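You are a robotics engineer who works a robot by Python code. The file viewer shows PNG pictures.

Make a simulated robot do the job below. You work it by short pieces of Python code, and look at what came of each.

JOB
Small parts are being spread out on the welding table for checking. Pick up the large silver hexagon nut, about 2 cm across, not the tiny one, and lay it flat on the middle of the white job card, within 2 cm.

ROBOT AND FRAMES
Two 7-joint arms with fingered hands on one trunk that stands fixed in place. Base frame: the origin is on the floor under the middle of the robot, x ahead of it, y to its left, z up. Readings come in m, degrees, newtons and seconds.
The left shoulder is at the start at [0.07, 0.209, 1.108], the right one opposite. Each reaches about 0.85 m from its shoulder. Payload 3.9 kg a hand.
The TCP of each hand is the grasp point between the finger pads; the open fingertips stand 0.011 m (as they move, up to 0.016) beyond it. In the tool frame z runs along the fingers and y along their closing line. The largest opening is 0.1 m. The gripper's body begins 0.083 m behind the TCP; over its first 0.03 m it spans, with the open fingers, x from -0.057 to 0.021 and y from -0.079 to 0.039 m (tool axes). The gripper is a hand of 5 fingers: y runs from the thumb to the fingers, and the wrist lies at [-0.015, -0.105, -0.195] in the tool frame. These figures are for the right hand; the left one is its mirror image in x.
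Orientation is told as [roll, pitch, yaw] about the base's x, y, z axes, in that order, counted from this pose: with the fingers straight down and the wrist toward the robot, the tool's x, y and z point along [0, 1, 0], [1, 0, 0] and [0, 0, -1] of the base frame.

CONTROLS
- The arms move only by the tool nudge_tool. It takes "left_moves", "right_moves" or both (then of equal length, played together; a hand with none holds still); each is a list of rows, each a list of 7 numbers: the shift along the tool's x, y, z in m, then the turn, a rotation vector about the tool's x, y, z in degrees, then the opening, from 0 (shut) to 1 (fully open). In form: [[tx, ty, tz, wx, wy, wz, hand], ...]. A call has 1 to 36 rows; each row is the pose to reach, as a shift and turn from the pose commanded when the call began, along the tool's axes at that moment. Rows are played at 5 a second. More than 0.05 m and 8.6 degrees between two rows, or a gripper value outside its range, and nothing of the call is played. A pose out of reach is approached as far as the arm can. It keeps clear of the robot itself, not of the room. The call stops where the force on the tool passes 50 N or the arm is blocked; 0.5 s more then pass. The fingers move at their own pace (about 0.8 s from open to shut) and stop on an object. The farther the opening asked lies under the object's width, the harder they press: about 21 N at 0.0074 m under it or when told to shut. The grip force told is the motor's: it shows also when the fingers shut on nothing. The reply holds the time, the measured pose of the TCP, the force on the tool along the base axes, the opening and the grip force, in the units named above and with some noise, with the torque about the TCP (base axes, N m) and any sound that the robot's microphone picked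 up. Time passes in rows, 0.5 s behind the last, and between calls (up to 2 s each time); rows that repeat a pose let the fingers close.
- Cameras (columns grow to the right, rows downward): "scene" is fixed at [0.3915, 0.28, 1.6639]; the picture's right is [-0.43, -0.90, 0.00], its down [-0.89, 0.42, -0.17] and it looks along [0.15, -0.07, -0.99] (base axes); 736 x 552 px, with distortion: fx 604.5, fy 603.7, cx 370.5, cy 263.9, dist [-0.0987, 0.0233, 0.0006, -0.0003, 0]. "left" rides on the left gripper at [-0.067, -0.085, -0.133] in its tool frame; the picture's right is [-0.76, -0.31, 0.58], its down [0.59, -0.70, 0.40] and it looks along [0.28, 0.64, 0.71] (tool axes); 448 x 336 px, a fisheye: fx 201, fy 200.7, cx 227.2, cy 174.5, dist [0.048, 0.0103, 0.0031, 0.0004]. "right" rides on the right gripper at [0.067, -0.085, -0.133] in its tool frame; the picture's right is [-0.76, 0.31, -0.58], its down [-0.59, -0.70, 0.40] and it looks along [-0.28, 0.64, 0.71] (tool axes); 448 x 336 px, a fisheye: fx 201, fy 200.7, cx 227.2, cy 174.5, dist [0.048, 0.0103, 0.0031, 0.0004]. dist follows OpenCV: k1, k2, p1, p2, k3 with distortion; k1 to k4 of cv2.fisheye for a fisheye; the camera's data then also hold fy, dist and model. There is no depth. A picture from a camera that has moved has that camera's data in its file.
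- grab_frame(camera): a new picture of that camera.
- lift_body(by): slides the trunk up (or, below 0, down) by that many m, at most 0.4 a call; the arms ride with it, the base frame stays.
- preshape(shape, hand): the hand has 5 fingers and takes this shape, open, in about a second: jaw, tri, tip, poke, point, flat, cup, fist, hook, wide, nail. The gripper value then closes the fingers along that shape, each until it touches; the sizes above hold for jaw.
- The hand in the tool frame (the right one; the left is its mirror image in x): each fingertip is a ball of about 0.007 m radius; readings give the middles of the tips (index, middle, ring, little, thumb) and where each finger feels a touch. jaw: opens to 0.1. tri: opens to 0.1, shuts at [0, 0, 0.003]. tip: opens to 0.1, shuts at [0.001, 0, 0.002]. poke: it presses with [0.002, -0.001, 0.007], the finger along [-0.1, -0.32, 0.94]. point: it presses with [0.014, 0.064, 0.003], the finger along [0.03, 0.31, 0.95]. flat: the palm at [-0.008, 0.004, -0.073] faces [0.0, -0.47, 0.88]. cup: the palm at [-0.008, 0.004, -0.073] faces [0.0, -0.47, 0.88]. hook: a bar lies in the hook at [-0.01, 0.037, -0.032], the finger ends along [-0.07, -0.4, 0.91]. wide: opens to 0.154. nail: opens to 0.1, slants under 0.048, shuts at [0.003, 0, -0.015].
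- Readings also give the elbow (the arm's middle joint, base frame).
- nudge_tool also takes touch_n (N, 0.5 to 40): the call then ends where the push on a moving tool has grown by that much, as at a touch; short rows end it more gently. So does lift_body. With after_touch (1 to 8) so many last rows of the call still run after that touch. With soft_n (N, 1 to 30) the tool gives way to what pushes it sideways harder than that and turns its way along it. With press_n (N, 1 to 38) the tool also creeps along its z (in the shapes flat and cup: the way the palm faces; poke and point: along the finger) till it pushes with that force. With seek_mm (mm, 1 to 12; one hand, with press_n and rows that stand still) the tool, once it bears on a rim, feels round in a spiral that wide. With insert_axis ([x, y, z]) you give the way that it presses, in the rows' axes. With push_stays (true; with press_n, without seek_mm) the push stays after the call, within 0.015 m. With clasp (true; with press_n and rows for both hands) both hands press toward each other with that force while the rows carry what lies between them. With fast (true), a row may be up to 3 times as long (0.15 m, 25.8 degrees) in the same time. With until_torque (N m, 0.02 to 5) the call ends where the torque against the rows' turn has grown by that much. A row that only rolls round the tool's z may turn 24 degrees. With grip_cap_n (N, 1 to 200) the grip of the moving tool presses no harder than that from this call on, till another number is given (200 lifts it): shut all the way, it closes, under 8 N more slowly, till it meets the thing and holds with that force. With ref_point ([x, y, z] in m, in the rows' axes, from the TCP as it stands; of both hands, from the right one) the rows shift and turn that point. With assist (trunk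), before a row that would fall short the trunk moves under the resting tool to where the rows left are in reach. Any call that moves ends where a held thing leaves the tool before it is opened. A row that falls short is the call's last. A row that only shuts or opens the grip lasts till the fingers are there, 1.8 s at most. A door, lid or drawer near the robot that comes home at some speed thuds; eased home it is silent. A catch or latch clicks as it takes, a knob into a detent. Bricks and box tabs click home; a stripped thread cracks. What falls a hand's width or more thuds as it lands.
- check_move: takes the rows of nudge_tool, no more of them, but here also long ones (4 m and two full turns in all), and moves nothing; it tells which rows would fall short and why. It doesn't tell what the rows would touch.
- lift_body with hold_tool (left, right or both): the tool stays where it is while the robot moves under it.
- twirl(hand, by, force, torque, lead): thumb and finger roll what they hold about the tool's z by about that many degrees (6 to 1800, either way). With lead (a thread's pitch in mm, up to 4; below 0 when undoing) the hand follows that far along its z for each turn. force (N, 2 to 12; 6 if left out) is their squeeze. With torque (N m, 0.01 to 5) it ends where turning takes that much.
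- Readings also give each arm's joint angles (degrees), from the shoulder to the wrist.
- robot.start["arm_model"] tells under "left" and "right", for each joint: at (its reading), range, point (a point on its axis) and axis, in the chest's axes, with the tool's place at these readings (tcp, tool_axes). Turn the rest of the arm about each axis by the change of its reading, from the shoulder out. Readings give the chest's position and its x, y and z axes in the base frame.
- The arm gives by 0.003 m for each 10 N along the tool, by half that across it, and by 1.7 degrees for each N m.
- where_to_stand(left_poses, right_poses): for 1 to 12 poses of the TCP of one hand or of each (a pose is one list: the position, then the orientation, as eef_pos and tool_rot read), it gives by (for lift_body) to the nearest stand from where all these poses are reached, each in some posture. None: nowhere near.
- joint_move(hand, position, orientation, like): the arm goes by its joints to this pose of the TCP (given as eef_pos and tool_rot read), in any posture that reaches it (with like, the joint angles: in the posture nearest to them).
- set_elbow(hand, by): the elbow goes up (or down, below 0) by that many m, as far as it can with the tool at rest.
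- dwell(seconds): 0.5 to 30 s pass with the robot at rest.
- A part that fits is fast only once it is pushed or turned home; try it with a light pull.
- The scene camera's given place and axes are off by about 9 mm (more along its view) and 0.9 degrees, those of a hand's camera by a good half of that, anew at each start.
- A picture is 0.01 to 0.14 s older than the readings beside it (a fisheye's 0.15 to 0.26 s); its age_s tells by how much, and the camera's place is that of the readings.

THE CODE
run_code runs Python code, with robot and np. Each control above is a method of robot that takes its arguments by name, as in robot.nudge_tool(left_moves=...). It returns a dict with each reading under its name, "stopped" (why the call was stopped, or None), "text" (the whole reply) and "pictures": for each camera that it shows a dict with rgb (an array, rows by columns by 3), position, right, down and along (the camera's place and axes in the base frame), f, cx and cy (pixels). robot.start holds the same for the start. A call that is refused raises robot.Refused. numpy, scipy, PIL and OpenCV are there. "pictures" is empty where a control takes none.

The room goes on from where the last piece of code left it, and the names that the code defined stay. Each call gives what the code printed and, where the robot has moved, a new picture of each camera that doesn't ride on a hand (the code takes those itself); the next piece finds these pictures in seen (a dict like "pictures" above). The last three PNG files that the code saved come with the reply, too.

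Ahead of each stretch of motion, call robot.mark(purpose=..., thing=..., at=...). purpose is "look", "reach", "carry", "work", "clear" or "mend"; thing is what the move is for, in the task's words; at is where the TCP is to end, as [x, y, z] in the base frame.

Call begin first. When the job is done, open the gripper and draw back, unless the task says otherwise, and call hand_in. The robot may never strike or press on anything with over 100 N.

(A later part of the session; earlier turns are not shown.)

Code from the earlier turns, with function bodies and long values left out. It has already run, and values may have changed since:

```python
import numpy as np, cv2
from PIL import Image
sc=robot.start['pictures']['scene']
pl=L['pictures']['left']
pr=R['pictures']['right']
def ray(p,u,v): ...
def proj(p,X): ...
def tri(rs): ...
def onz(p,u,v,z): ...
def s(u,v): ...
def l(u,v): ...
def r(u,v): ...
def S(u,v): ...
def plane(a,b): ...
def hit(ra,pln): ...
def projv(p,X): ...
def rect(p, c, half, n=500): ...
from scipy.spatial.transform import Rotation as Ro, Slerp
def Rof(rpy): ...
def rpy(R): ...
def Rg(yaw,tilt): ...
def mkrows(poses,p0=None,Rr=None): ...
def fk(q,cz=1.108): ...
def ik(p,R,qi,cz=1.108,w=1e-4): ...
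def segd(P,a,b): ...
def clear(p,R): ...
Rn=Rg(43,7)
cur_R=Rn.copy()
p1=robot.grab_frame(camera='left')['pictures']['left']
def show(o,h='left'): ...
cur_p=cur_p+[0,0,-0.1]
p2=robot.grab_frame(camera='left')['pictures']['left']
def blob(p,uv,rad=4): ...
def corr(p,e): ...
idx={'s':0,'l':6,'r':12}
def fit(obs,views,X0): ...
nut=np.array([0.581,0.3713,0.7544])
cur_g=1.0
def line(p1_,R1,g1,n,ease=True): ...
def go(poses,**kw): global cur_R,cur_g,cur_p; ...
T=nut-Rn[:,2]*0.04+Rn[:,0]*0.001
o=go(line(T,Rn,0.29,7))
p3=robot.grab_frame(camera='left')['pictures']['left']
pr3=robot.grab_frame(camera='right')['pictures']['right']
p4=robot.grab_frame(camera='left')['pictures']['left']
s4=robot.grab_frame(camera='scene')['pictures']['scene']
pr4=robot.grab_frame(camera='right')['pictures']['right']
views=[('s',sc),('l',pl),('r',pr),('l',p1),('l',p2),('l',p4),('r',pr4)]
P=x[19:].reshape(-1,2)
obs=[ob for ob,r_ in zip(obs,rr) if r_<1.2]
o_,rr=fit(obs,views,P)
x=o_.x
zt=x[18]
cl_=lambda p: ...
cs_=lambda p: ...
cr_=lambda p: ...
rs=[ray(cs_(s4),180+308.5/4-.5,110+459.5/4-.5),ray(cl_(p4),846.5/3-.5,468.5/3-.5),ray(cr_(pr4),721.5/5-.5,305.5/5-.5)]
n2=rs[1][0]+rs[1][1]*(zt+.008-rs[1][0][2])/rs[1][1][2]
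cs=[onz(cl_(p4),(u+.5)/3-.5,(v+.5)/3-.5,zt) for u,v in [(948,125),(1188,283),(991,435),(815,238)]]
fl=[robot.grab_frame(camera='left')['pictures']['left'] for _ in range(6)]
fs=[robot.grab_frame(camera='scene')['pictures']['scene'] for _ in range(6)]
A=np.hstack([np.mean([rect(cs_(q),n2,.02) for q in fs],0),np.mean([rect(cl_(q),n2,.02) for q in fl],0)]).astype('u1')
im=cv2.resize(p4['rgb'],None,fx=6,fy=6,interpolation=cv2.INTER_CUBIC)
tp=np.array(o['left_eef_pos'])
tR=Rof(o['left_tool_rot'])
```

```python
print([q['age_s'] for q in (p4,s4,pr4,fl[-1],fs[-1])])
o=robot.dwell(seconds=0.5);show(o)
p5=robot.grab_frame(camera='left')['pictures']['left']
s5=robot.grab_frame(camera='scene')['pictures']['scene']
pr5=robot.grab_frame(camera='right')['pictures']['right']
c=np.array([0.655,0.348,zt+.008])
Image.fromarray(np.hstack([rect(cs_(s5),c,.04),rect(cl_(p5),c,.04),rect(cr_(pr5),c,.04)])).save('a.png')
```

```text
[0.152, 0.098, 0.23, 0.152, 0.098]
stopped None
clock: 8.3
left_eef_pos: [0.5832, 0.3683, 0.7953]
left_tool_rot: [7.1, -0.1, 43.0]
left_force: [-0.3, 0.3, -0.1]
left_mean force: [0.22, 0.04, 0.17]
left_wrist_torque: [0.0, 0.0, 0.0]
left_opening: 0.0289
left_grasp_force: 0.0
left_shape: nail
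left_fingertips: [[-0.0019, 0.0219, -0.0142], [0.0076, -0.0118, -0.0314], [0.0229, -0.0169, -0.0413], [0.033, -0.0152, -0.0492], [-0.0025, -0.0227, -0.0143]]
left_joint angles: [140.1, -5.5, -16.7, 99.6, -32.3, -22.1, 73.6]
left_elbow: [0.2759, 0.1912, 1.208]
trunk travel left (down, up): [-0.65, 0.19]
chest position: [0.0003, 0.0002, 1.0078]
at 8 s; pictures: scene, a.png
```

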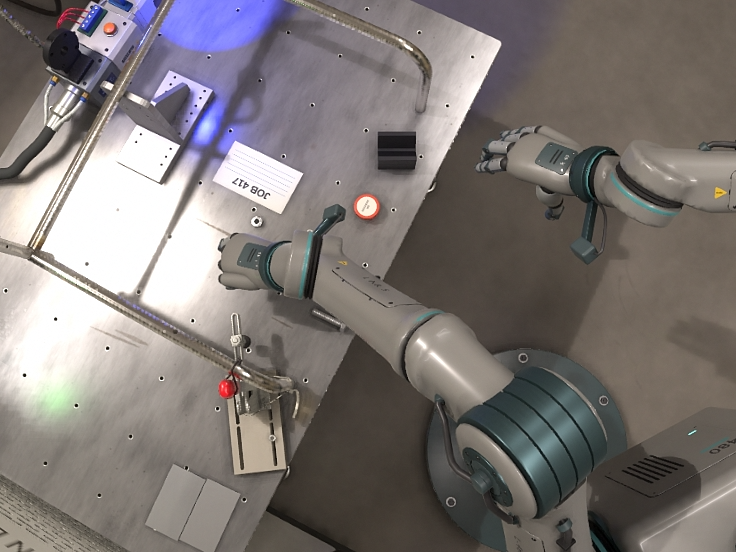

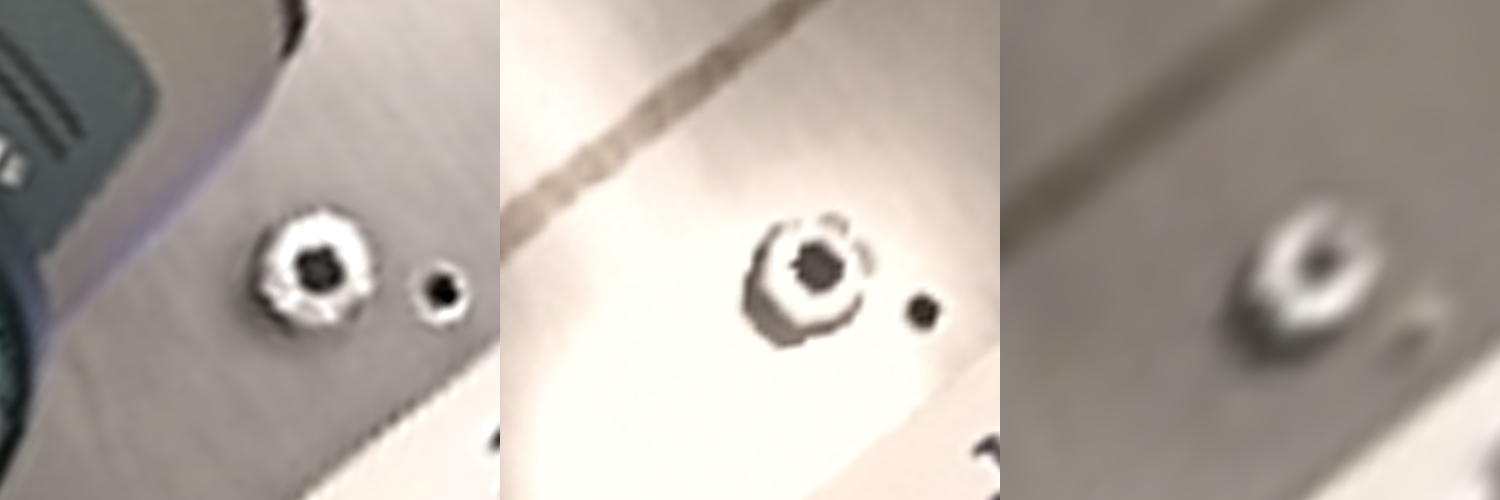

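```python
n2=np.array([0.666,0.3452,zt+.008])
fl=[robot.grab_frame(camera='left')['pictures']['left'] for _ in range(4)]
fs=[robot.grab_frame(camera='scene')['pictures']['scene'] for _ in range(4)]
A=np.hstack([np.mean([rect(cs_(q),n2,.02) for q in fs],0),np.mean([rect(cl_(q),n2,.02) for q in fl],0),rect(cl_(p3),np.array([.581,.3713,zt+.008]),.02)]).astype('u1')
Image.fromarray(A).save('a.png')
def overlay(p,o,name,box=(800,1600,1000,1900),extra=()):
    im=cv2.resize(p['rgb'],None,fx=6,fy=6,interpolation=cv2.INTER_CUBIC)
    im=(255*(im/255.)**0.7).astype('u1')
    tp=np.array(o['left_eef_pos']);tR=Rof(o['left_tool_rot'])
    for f in (o['left_fingertips'][0],o['left_fingertips'][4]):
        X=tp+tR@f
        for v,col in ((p,(255,0,0)),(cl_(p),(0,255,0))):
            uv=(proj(v,X)+.5)*6; rad=201*0.007/np.linalg.norm(X-v['position'])*6
            cv2.circle(im,tuple(int(a) for a in uv),int(rad),col,1)
    Image.fromarray(im[box[0]:box[1],box[2]:box[3]]).save(name)
overlay(p5,o,'l.png')
b=blob(p5,proj(cl_(p5),n2));print(b,onz(p5,*b,0.758),onz(cl_(p5),*b,zt+.008))
print(robot.check_move(left_moves=mkrows([([0.666,0.345,0.77],Rg(45,0),.27),([0.666,0.345,0.738],Rg(45,0),.27),([0.666,0.345,0.78],Rg(45,0),.27),([0.738,0.316,0.78],Rg(25,0),.27),([0.738,0.316,0.738],Rg(25,0),.27)]))['text'])
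```

```text
[286.631  141.1368] [0.667  0.3461 0.758 ] [0.6652 0.3466 0.7567]
every row is in reach
left fingertips at the last pose, as now bent (base frame): [[0.759, 0.323, 0.752], [0.724, 0.318, 0.77], [0.713, 0.33, 0.779], [0.71, 0.34, 0.787], [0.718, 0.304, 0.753]]
at 8 s; pictures: scene, a.png, l.png
```

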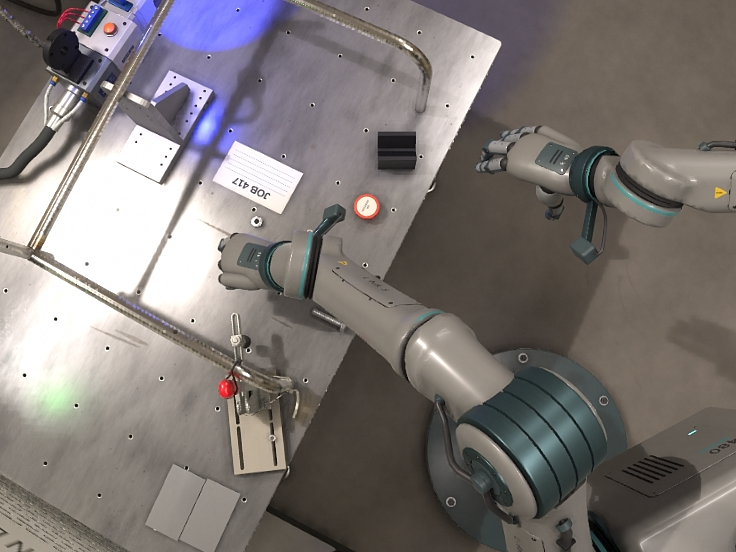

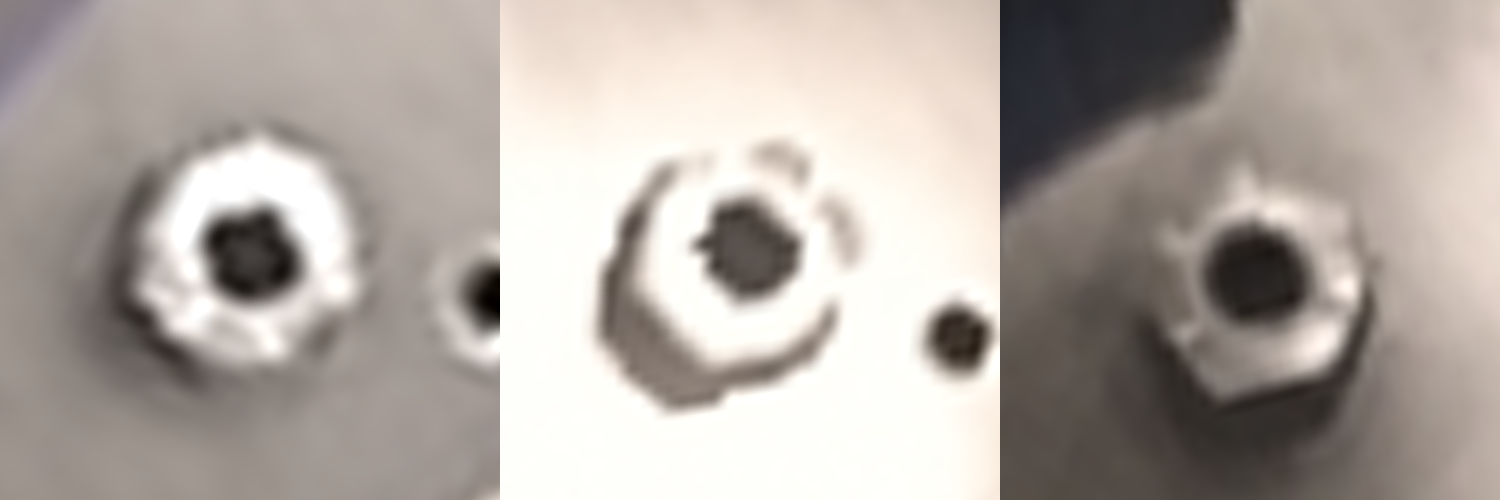

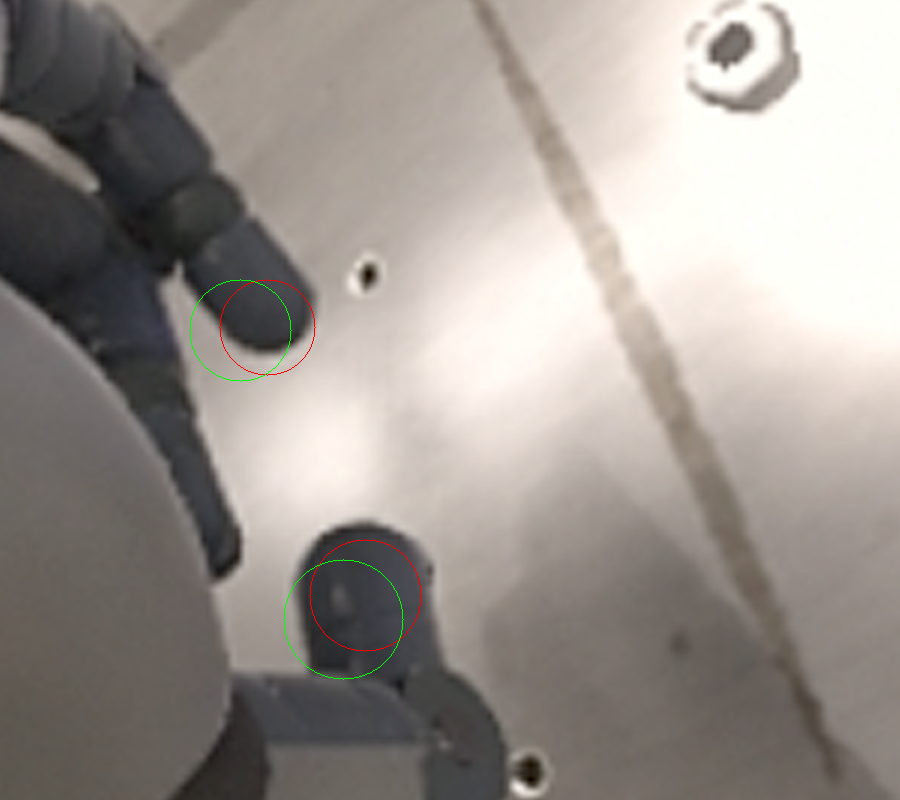

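```python
Rn=Rg(45,0)
nut=np.array([0.6662,0.346,0.754])
T=np.r_[nut[:2],0.762]+Rn[:,0]*0.0025
robot.mark(purpose='reach',thing='large silver hexagon nut',at=T.round(3).tolist())
ps=line(T,Rn,0.29,6)
ps=[(np.r_[p[:2],cur_p[2]+(T[2]-cur_p[2])*((i+1)/6)**1.7],R,g) for i,(p,R,g) in enumerate(ps)]
o=go(ps)
```

```text
stopped None
clock: 10.0
left_eef_pos: [0.6636, 0.3475, 0.7625]
left_tool_rot: [0.1, 0.1, 45.1]
left_force: [0.2, 0.8, -0.6]
left_wrist_torque: [0.01, -0.06, -0.03]
left_opening: 0.0289
left_grasp_force: 0.1
left_shape: nail
left_fingertips: [[-0.0019, 0.0219, -0.0142], [0.0076, -0.0118, -0.0314], [0.0229, -0.0169, -0.0413], [0.033, -0.0152, -0.0492], [-0.0025, -0.0227, -0.0143]]
left_joint angles: [127.1, -0.5, -12.7, 80.4, -29.0, -25.6, 77.0]
left_elbow: [0.3125, 0.2146, 1.1601]
left joints allow a turn about the tool's z of: [110.0, -60.0]
trunk travel left (down, up): [-0.65, 0.19]
chest position: [-0.0002, -0.0003, 1.0101]
at 10 s; pictures: scene
```

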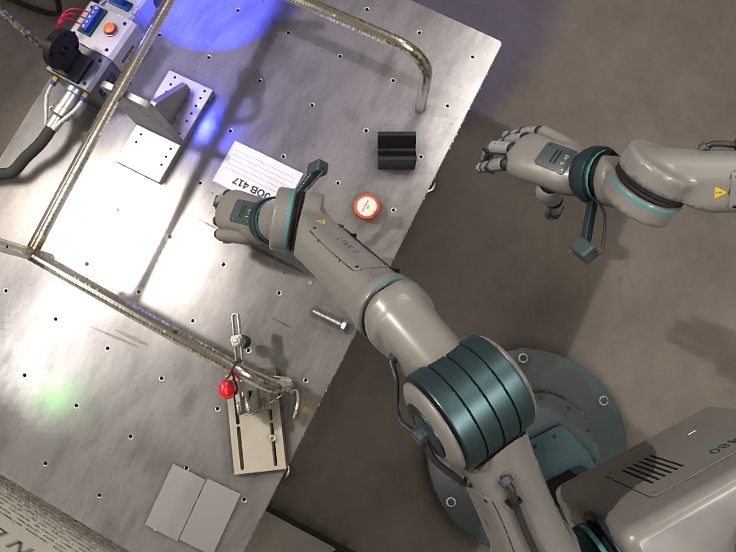

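```python
p6=robot.grab_frame(camera='left')['pictures']['left']
overlay(p6,o,'l.png',box=(900,1500,1000,1700))
b=blob(p6,proj(p6,nut+[0,0,.004]),6);print(b,onz(p6,*b,0.758),onz(cl_(p6),*b,zt+.008),onz(p6,b[0],b[1]+3.3,0.758))
Image.fromarray(p6['rgb']).resize((1344,1008),Image.BICUBIC).save('a.png')
pr6=robot.grab_frame(camera='right')['pictures']['right']
Image.fromarray(pr6['rgb']).crop((110,20,190,90)).resize((960,840),Image.BICUBIC).save('r.png')
```

```text
[234.508  215.1068] [0.6626 0.3431 0.758 ] [0.665  0.3419 0.7567] [0.6599 0.342  0.758 ]
at 10 s; pictures: l.png, a.png, r.png
```

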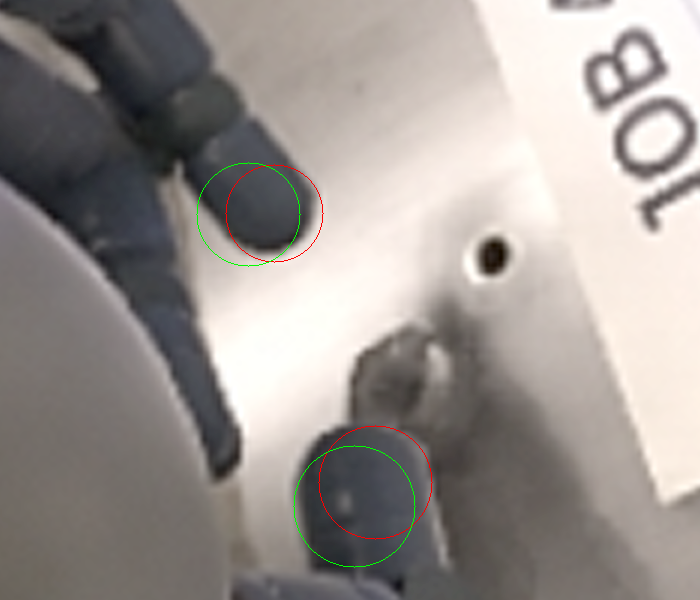

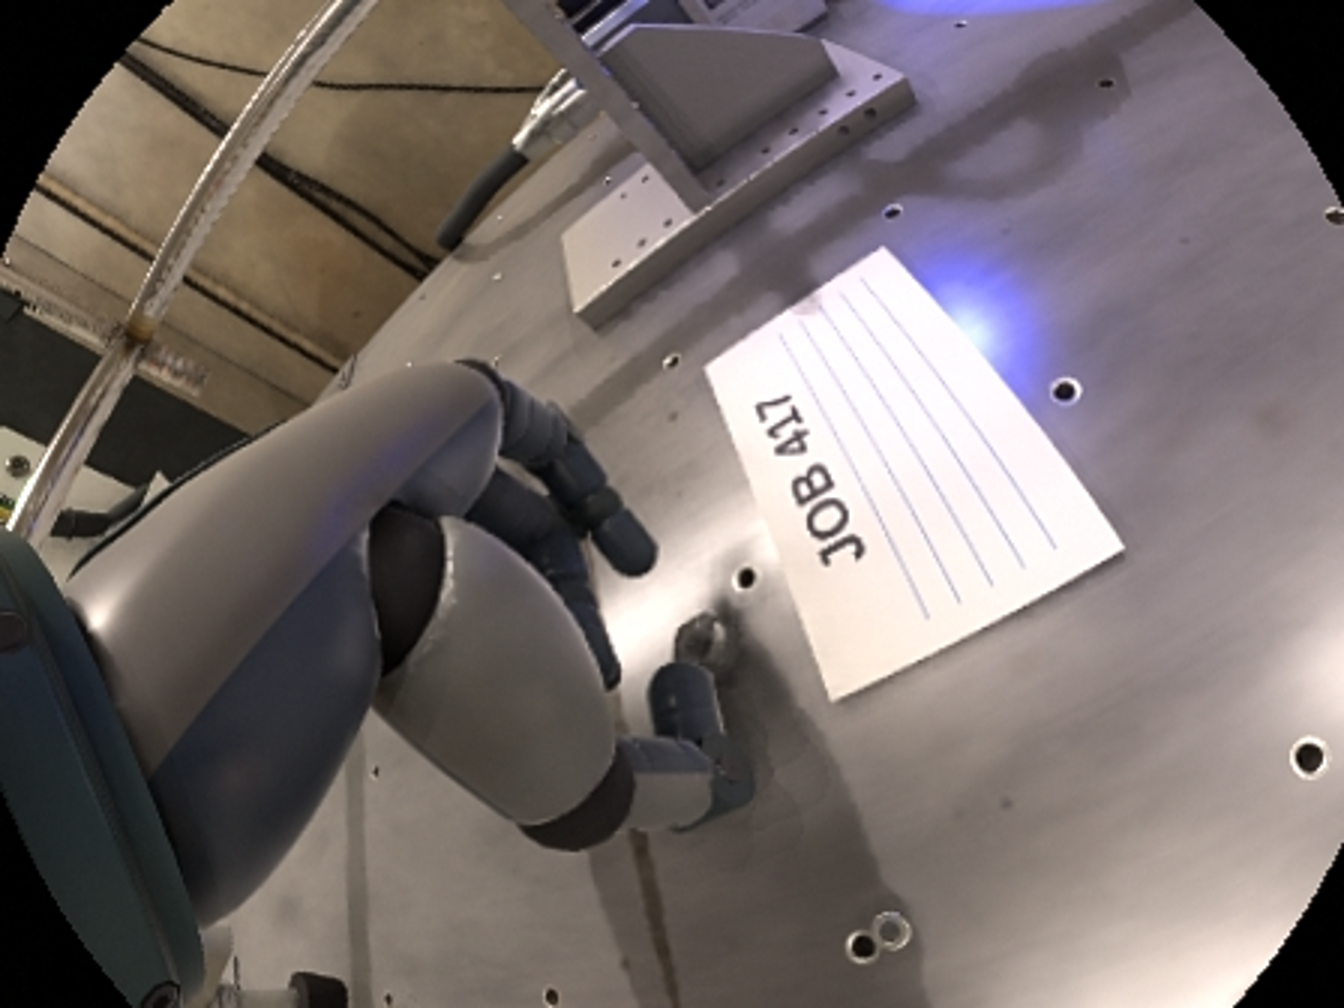

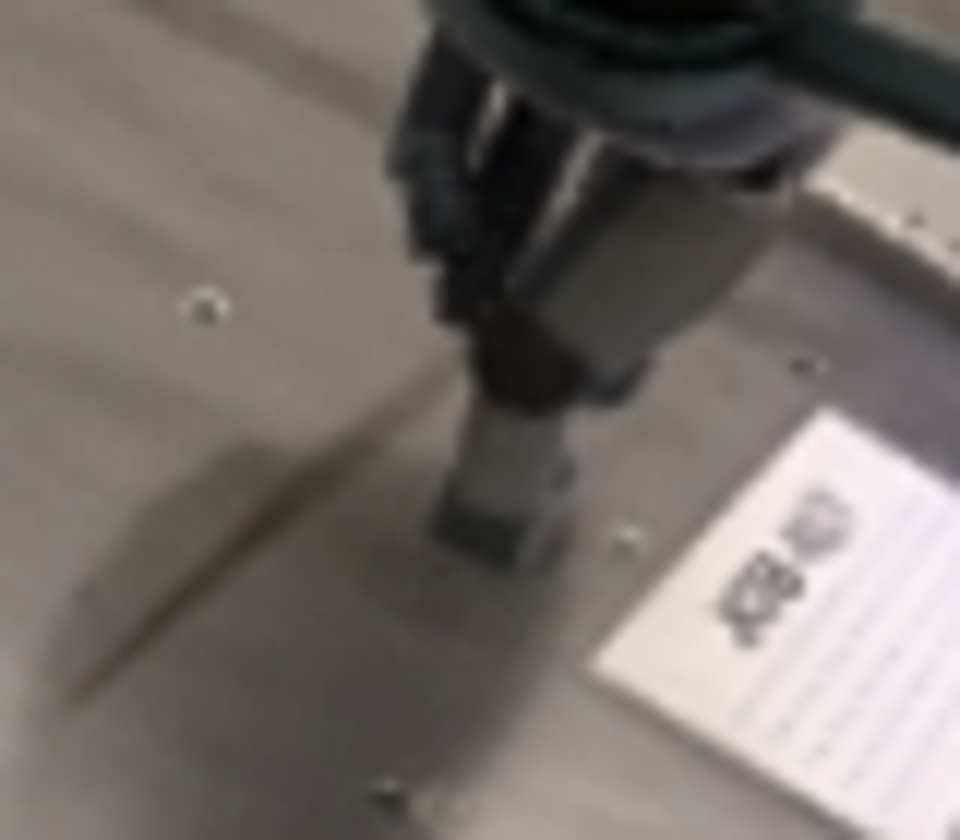

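```python
g=robot.grab_frame(camera='left');print(g.keys())
p6=g['pictures']['left']
print(p6['position'], np.array(o['left_eef_pos'])+Rof(o['left_tool_rot'])@[-0.067,-0.085,-0.133])
mid=np.array(o['left_eef_pos'])+Rof(o['left_tool_rot'])@[-0.0022,-0.0004,-0.0143];print('mid',mid)
for nm,X in (('nom',onz(p6,232.0,212.8,0.758)),('corr',onz(cl_(p6),232.0,212.8,zt+.008)),('tips',onz(p6,232.0,212.8+3.3,0.758))):
    print(nm,X,Rn.T@(X-mid))
print('hole',onz(p6,248.2,192.2,0.750),onz(cl_(p6),248.2,192.2,zt),x[19:].reshape(-1,2)[4])
A=np.hstack([rect(p6,np.r_[mid[:2],.758],.03),rect(cl_(p6),np.r_[mid[:2],zt+.008],.03)]);A=(255*(A/255.)**.7).astype('u1').copy()
for cx in (250,750): cv2.drawMarker(A,(cx,250),(255,0,0),cv2.MARKER_CROSS,14); cv2.circle(A,(cx,250),int(.0085/.06*500),(255,0,0),1)
Image.fromarray(A).save('a.png')
```

```text
dict_keys(['stopped', 'text', 'taken', 'pictures'])
[0.6501 0.241  0.8941] [0.6514 0.24   0.8955]
mid [0.6649 0.3457 0.7768]
nom [0.6639 0.3464 0.758 ] [ 0.0012 -0.0002  0.0188]
corr [0.6663 0.345  0.7567] [-0.0014  0.0005  0.0201]
tips [0.6612 0.3453 0.758 ] [ 0.0023 -0.0029  0.0188]
hole [0.6862 0.3425 0.75  ] [0.6874 0.3416 0.7487] [0.6882 0.3421]
at 10 s; pictures: a.png
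```

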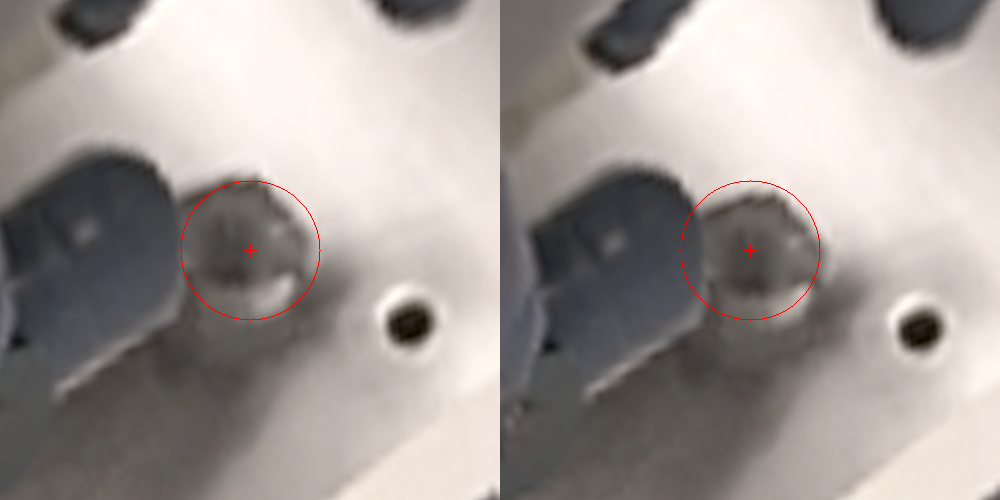

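```python
T=cur_p.copy();T[2]=0.7475;T+=Rn[:,0]*0.0005-Rn[:,1]*0.001
robot.mark(purpose='reach',thing='large silver hexagon nut',at=[round(T[0],3),round(T[1],3),0.743])
o=go(line(T,Rn,0.29,3),touch_n=4)
if o['stopped'] is None:
    o=robot.nudge_tool(left_moves=[[0,0,0,0,0,0,0.29]]*4,press_n=3);show(o)
p7=robot.grab_frame(camera='left')['pictures']['left']
overlay(p7,o,'l.png',box=(900,1500,1000,1700))
```

```text
stopped None
clock: 10.9
left_eef_pos: [0.6636, 0.3465, 0.7479]
left_tool_rot: [0.0, 0.0, 45.1]
left_force: [0.5, -0.6, 0.2]
left_wrist_torque: [-0.01, 0.0, 0.01]
left_opening: 0.0289
left_grasp_force: 0.1
left_shape: nail
left_fingertips: [[-0.0019, 0.0219, -0.0142], [0.0076, -0.0118, -0.0314], [0.0229, -0.0169, -0.0413], [0.033, -0.0152, -0.0492], [-0.0025, -0.0227, -0.0143]]
left_joint angles: [125.1, -1.3, -13.5, 79.9, -29.1, -23.9, 77.7]
left_elbow: [0.3208, 0.2087, 1.1512]
left joints allow a turn about the tool's z of: [110.0, -60.0]
trunk travel left (down, up): [-0.65, 0.19]
chest position: [-0.0003, -0.0003, 1.01]
stopped None
clock: 11.9
left_eef_pos: [0.6644, 0.3474, 0.7446]
left_tool_rot: [-0.1, -0.2, 45.1]
left_force: [-1.1, 0.3, 2.3]
left_mean force: [-0.06, 0.19, 0.82]
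left_wrist_torque: [0.01, -0.03, 0.01]
left_opening: 0.0294
left_grasp_force: 0.1
left_shape: nail
left_fingertips: [[-0.0022, 0.0211, -0.0144], [0.0076, -0.0118, -0.0314], [0.0229, -0.0169, -0.0413], [0.033, -0.0152, -0.0492], [-0.0025, -0.0227, -0.0143]]
left_touch: [[-0.0049, 0.0204, -0.0058], -, -, -, -]
left_joint angles: [124.5, -1.5, -13.7, 79.7, -29.2, -23.3, 77.8]
left_elbow: [0.325, 0.2082, 1.1488]
left joints allow a turn about the tool's z of: [110.0, -70.0]
trunk travel left (down, up): [-0.65, 0.19]
chest position: [-0.0007, -0.0004, 1.0101]
at 12 s; pictures: scene, l.png
```

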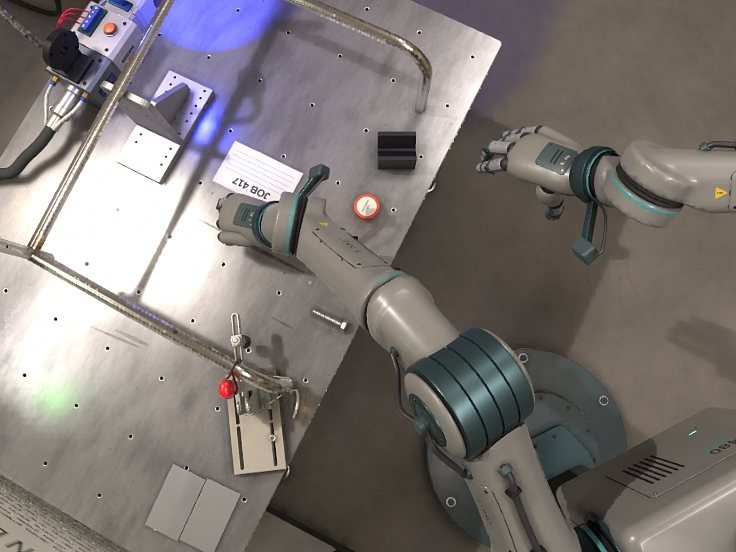

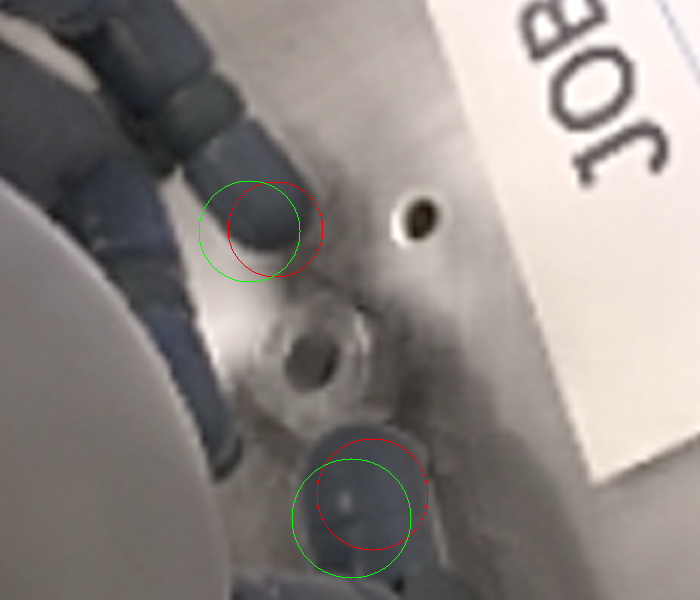

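```python
robot.mark(purpose='reach',thing='large silver hexagon nut',at=[0.664,0.347,0.744])
o=robot.nudge_tool(left_moves=[[0,0,0,0,0,0,0.0]]*4,press_n=3,grip_cap_n=5);show(o)
p8=robot.grab_frame(camera='left')['pictures']['left']
overlay(p8,o,'l.png',box=(900,1500,1000,1700))
```

```text
stopped None
clock: 14.2
left_eef_pos: [0.6635, 0.3475, 0.7426]
left_tool_rot: [-0.1, -0.2, 45.1]
left_force: [0.2, -1.2, 3.2]
left_mean force: [-0.43, -0.08, 2.71]
left_wrist_torque: [-0.01, -0.06, 0.03]
left_opening: 0.0114
left_grasp_force: 5.0
left_shape: nail
left_fingertips: [[-0.0046, 0.0129, -0.0144], [0.0072, -0.0159, -0.0443], [0.0224, -0.0189, -0.0511], [0.0309, -0.0169, -0.0585], [-0.0033, -0.0138, -0.015]]
left_touch: [[-0.0048, 0.0084, -0.013], -, -, -, [-0.0023, -0.0079, -0.0135]]
left_joint angles: [124.4, -1.6, -13.8, 79.9, -29.2, -23.1, 77.9]
left_elbow: [0.325, 0.2082, 1.1488]
left joints allow a turn about the tool's z of: [110.0, -60.0]
trunk travel left (down, up): [-0.65, 0.19]
chest position: [0.0004, -0.0002, 1.0094]
at 14 s; pictures: scene, l.png
```

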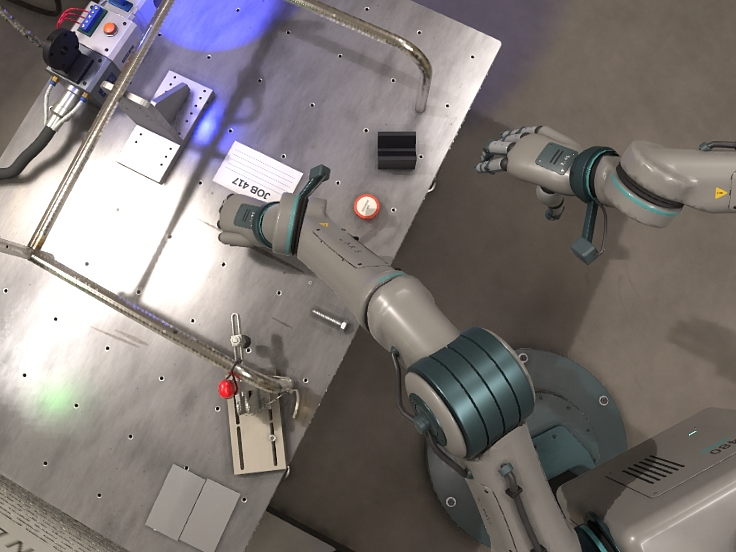

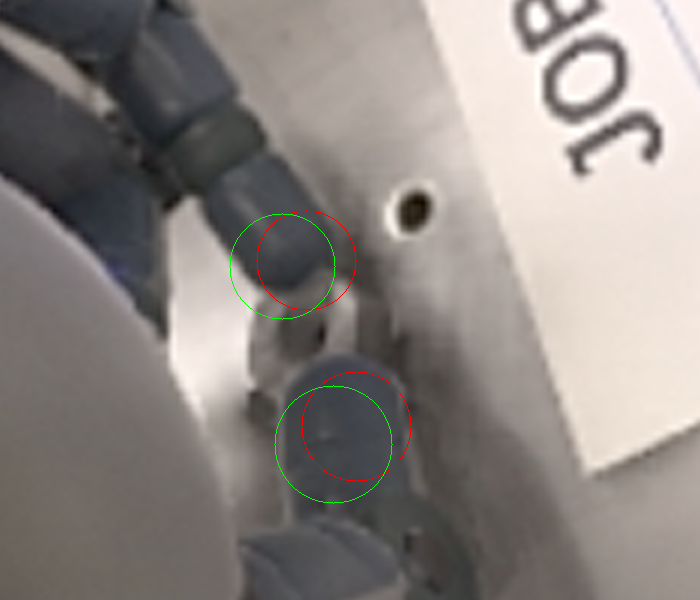

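```python
for v in (p6,cl_(p6)):
    cs=[onz(v,(u+.5)/3-.5,(w+.5)/3-.5,0.7504) for u,w in [(884,246),(1125,548),(835,702),(704,368)]];print(np.mean(cs,0))
card=np.array([0.7372,0.316,0.7508])
cur_p=np.array([0.6638,0.3473,0.742]);cur_R=Rn.copy();cur_g=0.0
Rc=Rg(28,0)
T=np.r_[card[:2],0.752]+Rc[:,0]*0.0035
ps=[(cur_p+[0,0,0.008*i],Rn,0.0) for i in (1,2,3)]
sl=Slerp([0,1],Ro.from_matrix([Rn,Rc]))
for t,z in zip((0.08,0.25,0.48,0.72,0.9,0.98,1.0),(0.774,0.779,0.781,0.778,0.770,0.760,0.752)):
    ps.append((np.r_[(cur_p+(T-cur_p)*t)[:2],z],sl(t).as_matrix(),0.0))
ck=robot.check_move(left_moves=mkrows(ps+[(T-[0,0,.011],Rc,0.0)]))['text'];print(ck)
assert ck.startswith('every row')
robot.mark(purpose='carry',thing='large silver hexagon nut',at=[round(T[0],3),round(T[1],3),0.743])
o=go(ps)
p9=robot.grab_frame(camera='left')['pictures']['left']
overlay(p9,o,'l.png',box=(900,1500,1000,1700))
Image.fromarray(p9['rgb']).resize((1344,1008),Image.BICUBIC).save('a.png')
```

```text
[0.7363 0.3148 0.7504]
[0.734  0.3145 0.7504]
every row is in reach
left fingertips at the last pose, as now bent (base frame): [[0.748, 0.321, 0.755], [0.717, 0.318, 0.784], [0.707, 0.33, 0.791], [0.705, 0.339, 0.799], [0.724, 0.31, 0.755]]
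stopped None
clock: 16.5
left_eef_pos: [0.7355, 0.3193, 0.7505]
left_tool_rot: [-0.1, 0.1, 27.9]
left_force: [-0.2, 0.0, -0.4]
left_wrist_torque: [0.0, 0.0, -0.01]
left_opening: 0.0112
left_grasp_force: 5.1
left_shape: nail
left_fingertips: [[-0.0046, 0.0129, -0.0144], [0.0073, -0.0165, -0.0462], [0.0238, -0.0181, -0.0533], [0.0309, -0.0167, -0.0597], [-0.0033, -0.0138, -0.015]]
left_touch: [[-0.0042, 0.0079, -0.0151], -, -, -, [-0.0027, -0.0071, -0.0146]]
left_joint angles: [116.1, 8.9, 0.1, 59.3, -29.8, -29.4, 56.0]
left_elbow: [0.3372, 0.2543, 1.1059]
left joints allow a turn about the tool's z of: [60.0, -40.0]
trunk travel left (down, up): [-0.65, 0.19]
chest position: [-0.0013, 0.0001, 1.0088]
at 17 s; pictures: scene, l.png, a.png
```

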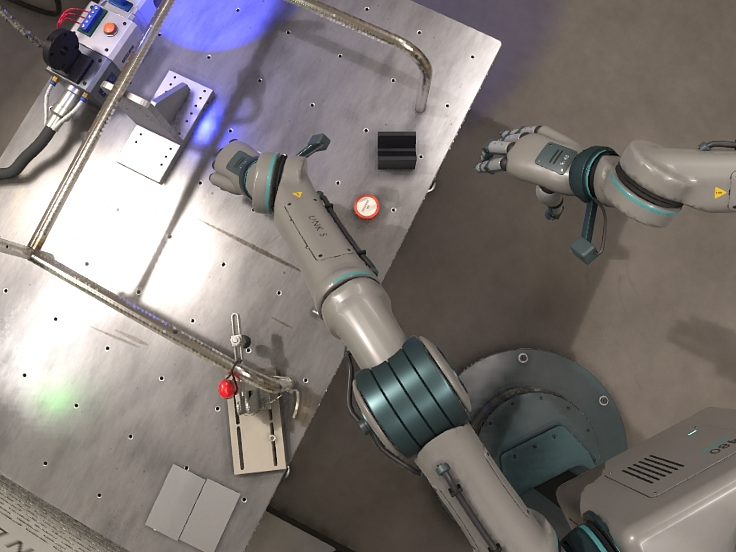

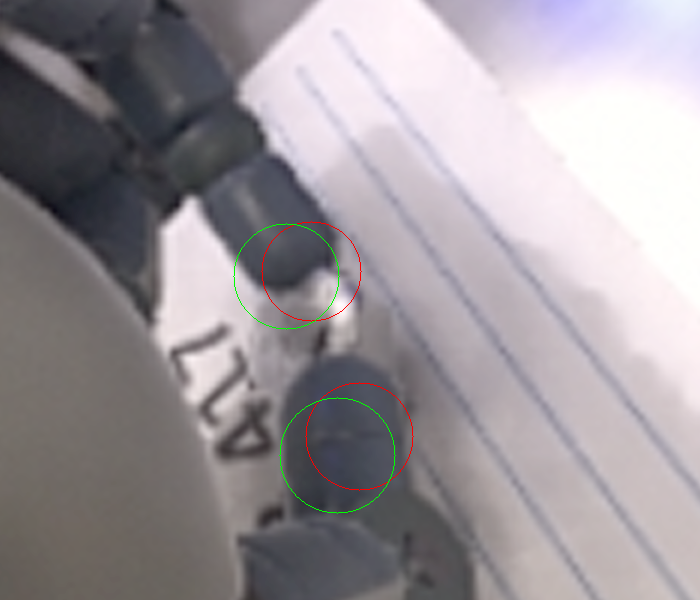

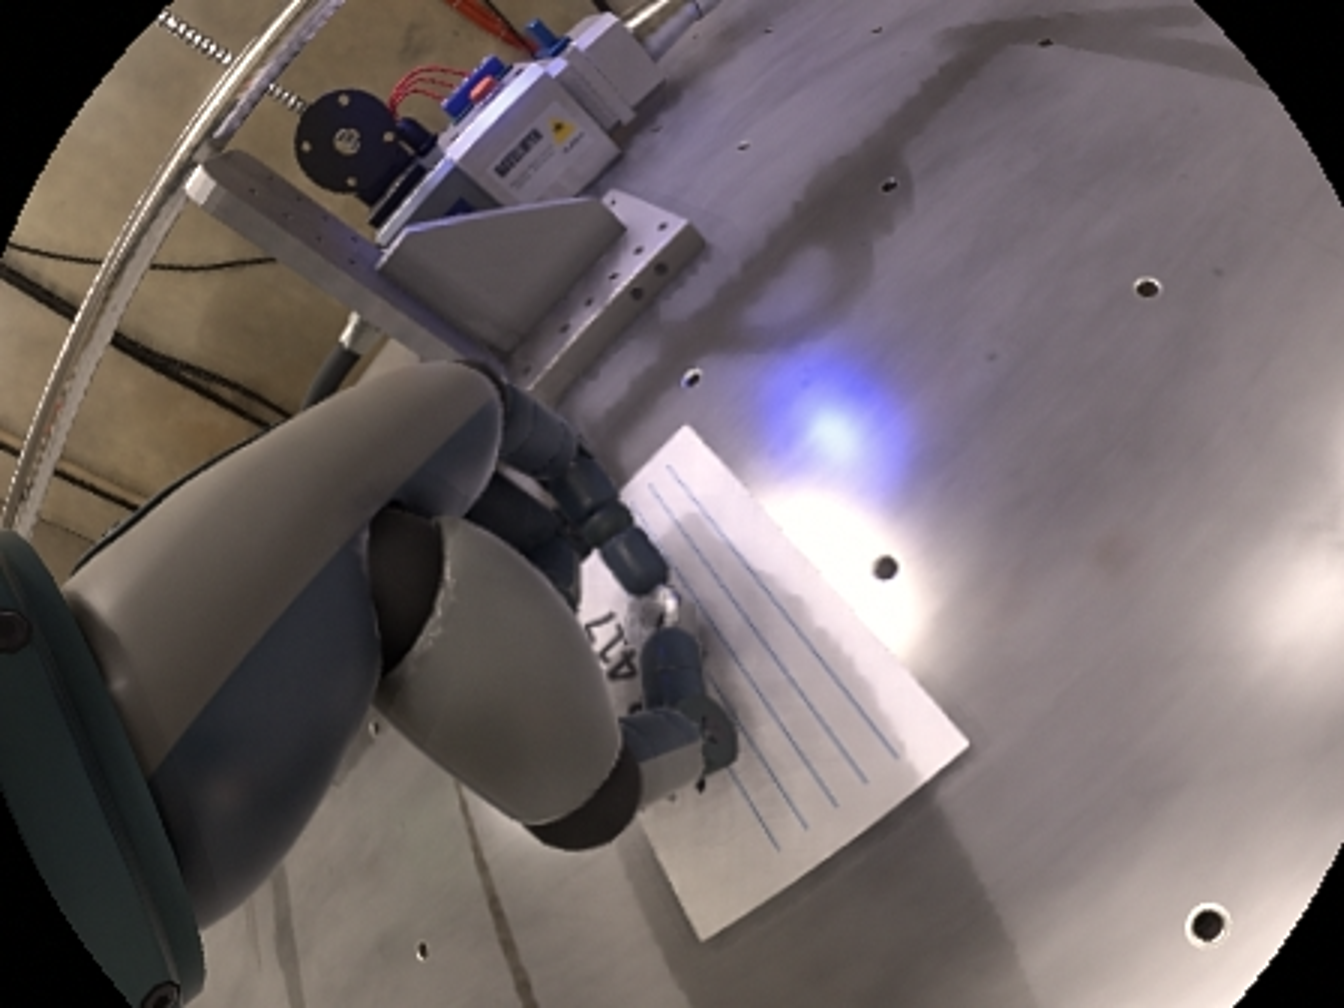

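```python
cs=[onz(p9,(u+.5)/3-.5,(w+.5)/3-.5,0.7508) for u,w in [(686,424),(970,744),(702,942)]];print('card mid',(cs[0]+cs[2])/2,'nut',np.array(o['left_eef_pos'])+Rc@[-0.0035,0,-0.012])
robot.mark(purpose='carry',thing='large silver hexagon nut',at=[0.735,0.319,0.743])
o=robot.nudge_tool(left_moves=[[0,0,d,0,0,0,0.0] for d in (0.003,0.005,0.0062,0.0072,0.0082,0.009)],touch_n=1.5);show(o)
p10=robot.grab_frame(camera='left')['pictures']['left']
overlay(p10,o,'l.png',box=(900,1500,1000,1700))
```

```text
card mid [0.7352 0.3168 0.7508] nut [0.7371 0.3162 0.7625]
stopped stopped in row 6 (left hand): the force on the tool changed by as much as was asked; the commanded pose now lies on the row's line, as far along as the tool got
clock: 18.1
left_eef_pos: [0.735, 0.3186, 0.7464]
left_tool_rot: [-0.1, 0.0, 27.9]
left_force: [-0.5, -0.6, 0.6]
left_wrist_torque: [0.03, 0.03, 0.01]
left_opening: 0.0112
left_grasp_force: 4.8
left_shape: nail
left_fingertips: [[-0.0046, 0.0129, -0.0144], [0.0073, -0.0165, -0.0462], [0.0238, -0.0181, -0.0533], [0.0309, -0.0167, -0.0597], [-0.0033, -0.0138, -0.015]]
left_touch: [[-0.0035, 0.0083, -0.0153], -, -, -, [-0.0018, -0.0084, -0.0147]]
left_joint angles: [115.1, 8.7, -0.1, 58.7, -29.8, -29.0, 56.1]
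left_elbow: [0.3393, 0.253, 1.102]
left joints allow a turn about the tool's z of: [60.0, -40.0]
trunk travel left (down, up): [-0.65, 0.19]
chest position: [-0.0015, 0.0001, 1.0088]
stopped in row 6 (left hand): the force on the tool changed by as much as was asked; the commanded pose now lies on the row's line, as far along as the tool got
at 18 s; pictures: scene, l.png
```

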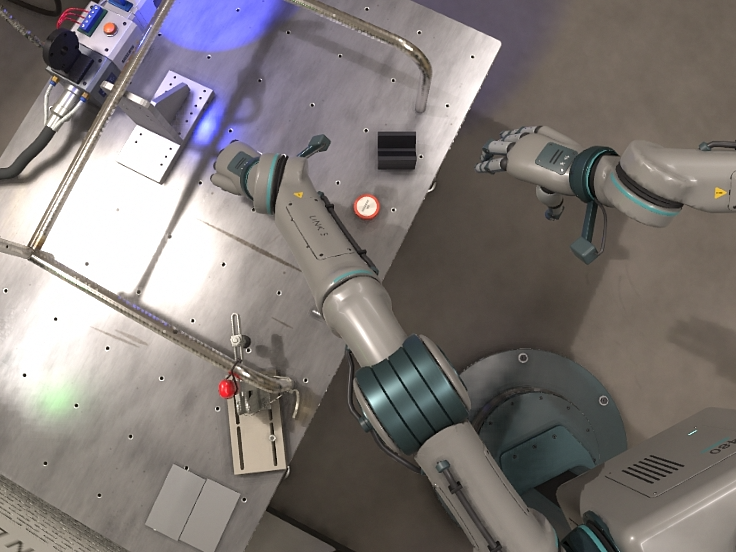

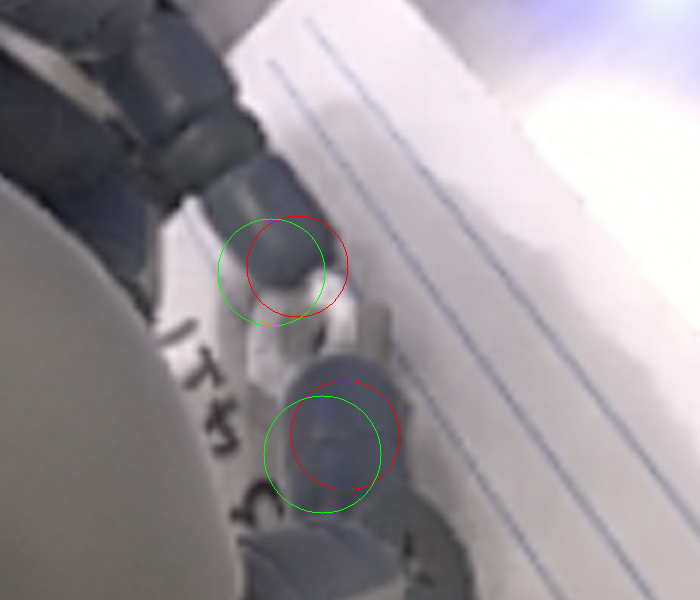

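```python
cur_p=np.array(o['left_eef_pos']);cur_R=Rc.copy()
E=np.array([0.625,0.335,0.86]);Re=Rg(33,0)
ps=[(cur_p.copy(),Rc,0.25),(cur_p+[0,0,0.006],Rc,0.27),(cur_p+[0,0,0.018],Rc,0.3),(cur_p+[0,0,0.036],Rc,0.36)]
sl=Slerp([0,1],Ro.from_matrix([Rc,Re]))
for t,z,g_ in zip((0.1,0.3,0.56,0.8,0.95,1.0),(0.805,0.826,0.842,0.853,0.859,0.86),(.48,.6,.74,.88,1,1)):
    ps.append((np.r_[(cur_p+(E-cur_p)*t)[:2],z],sl(t).as_matrix(),g_))
ck=robot.check_move(left_moves=mkrows(ps))['text'];print(ck,min(clear(p,R)[0] for p,R,_ in ps))
assert ck.startswith('every row')
robot.mark(purpose='clear',thing='large silver hexagon nut',at=E.tolist())
o=go(ps)
p11=robot.grab_frame(camera='left')['pictures']['left']
s11=robot.grab_frame(camera='scene')['pictures']['scene']
Image.fromarray(p11['rgb']).resize((1344,1008),Image.BICUBIC).save('l.png')
c=np.array([0.737,0.316,0.751])
Image.fromarray(np.hstack([rect(cs_(s11),c,.09,600),rect(cl_(p11),c,.09,600)])).save('a.png')
```

```text
every row is in reach
left fingertips at the last pose, as now bent (base frame): [[0.638, 0.339, 0.874], [0.607, 0.333, 0.905], [0.596, 0.344, 0.912], [0.594, 0.352, 0.919], [0.615, 0.325, 0.874]] 0.05638387135810723
stopped None
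clock: 21.2
left_eef_pos: [0.6246, 0.3349, 0.859]
left_tool_rot: [0.0, -0.1, 32.7]
left_force: [-0.4, -0.4, 0.0]
left_wrist_torque: [0.02, 0.02, 0.02]
left_opening: 0.0993
left_grasp_force: 0.0
left_shape: nail
left_fingertips: [[-0.0003, 0.055, -0.0013], [0.0088, -0.012, -0.0317], [0.0227, -0.0171, -0.0412], [0.0331, -0.0159, -0.0482], [-0.0002, -0.0581, 0.0031]]
left_joint angles: [147.8, 5.4, -8.6, 94.9, -31.7, -25.4, 61.0]
left_elbow: [0.2484, 0.2427, 1.2352]
left joints allow a turn about the tool's z of: [120.0, -100.0]
trunk travel left (down, up): [-0.65, 0.19]
chest position: [-0.0014, 0.0004, 1.0088]
at 21 s; pictures: scene, l.png, a.png
```

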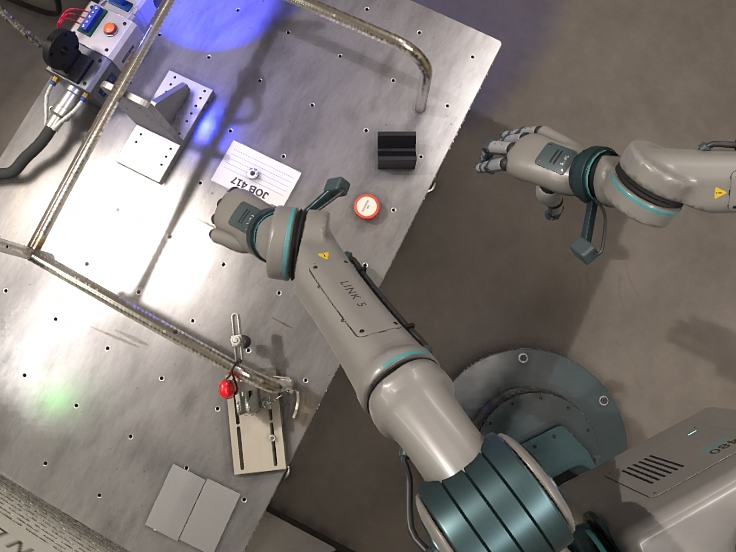

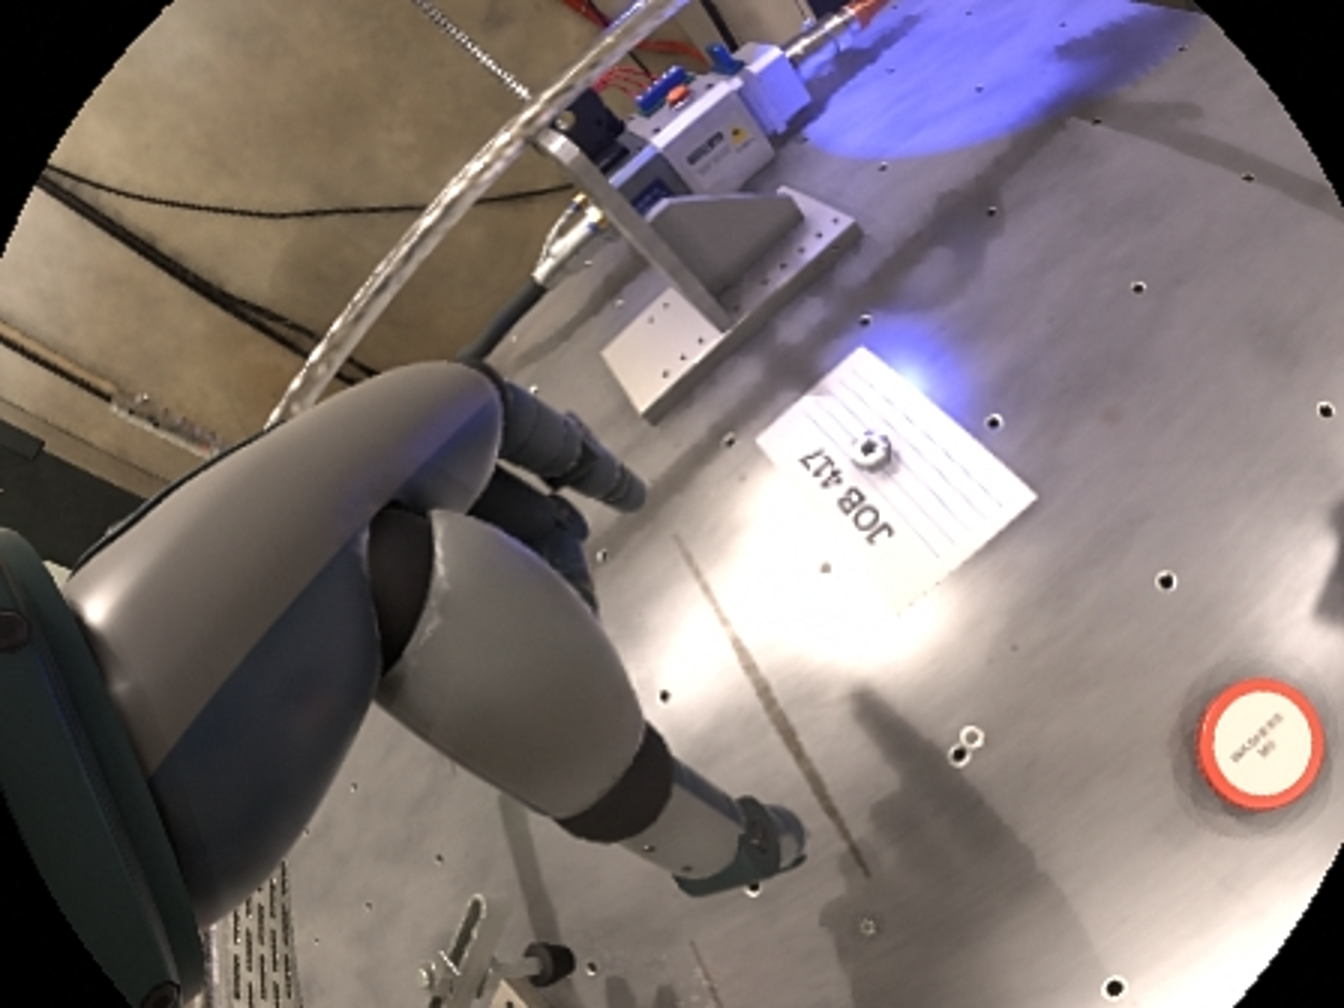

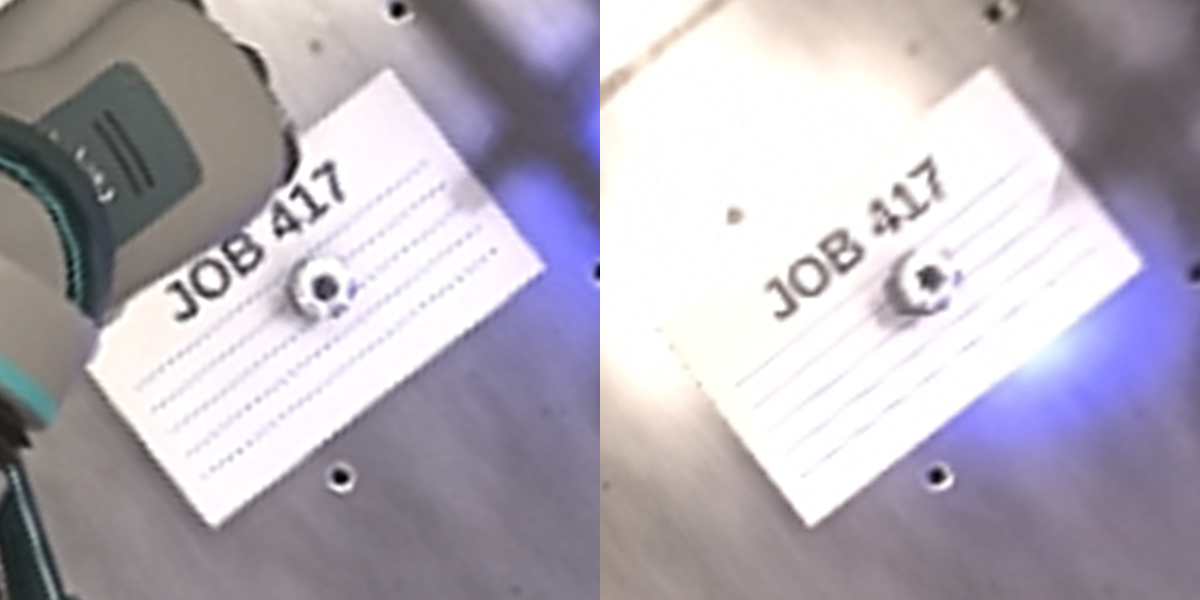

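Request:
hand_in()

```text
Handed in.
```

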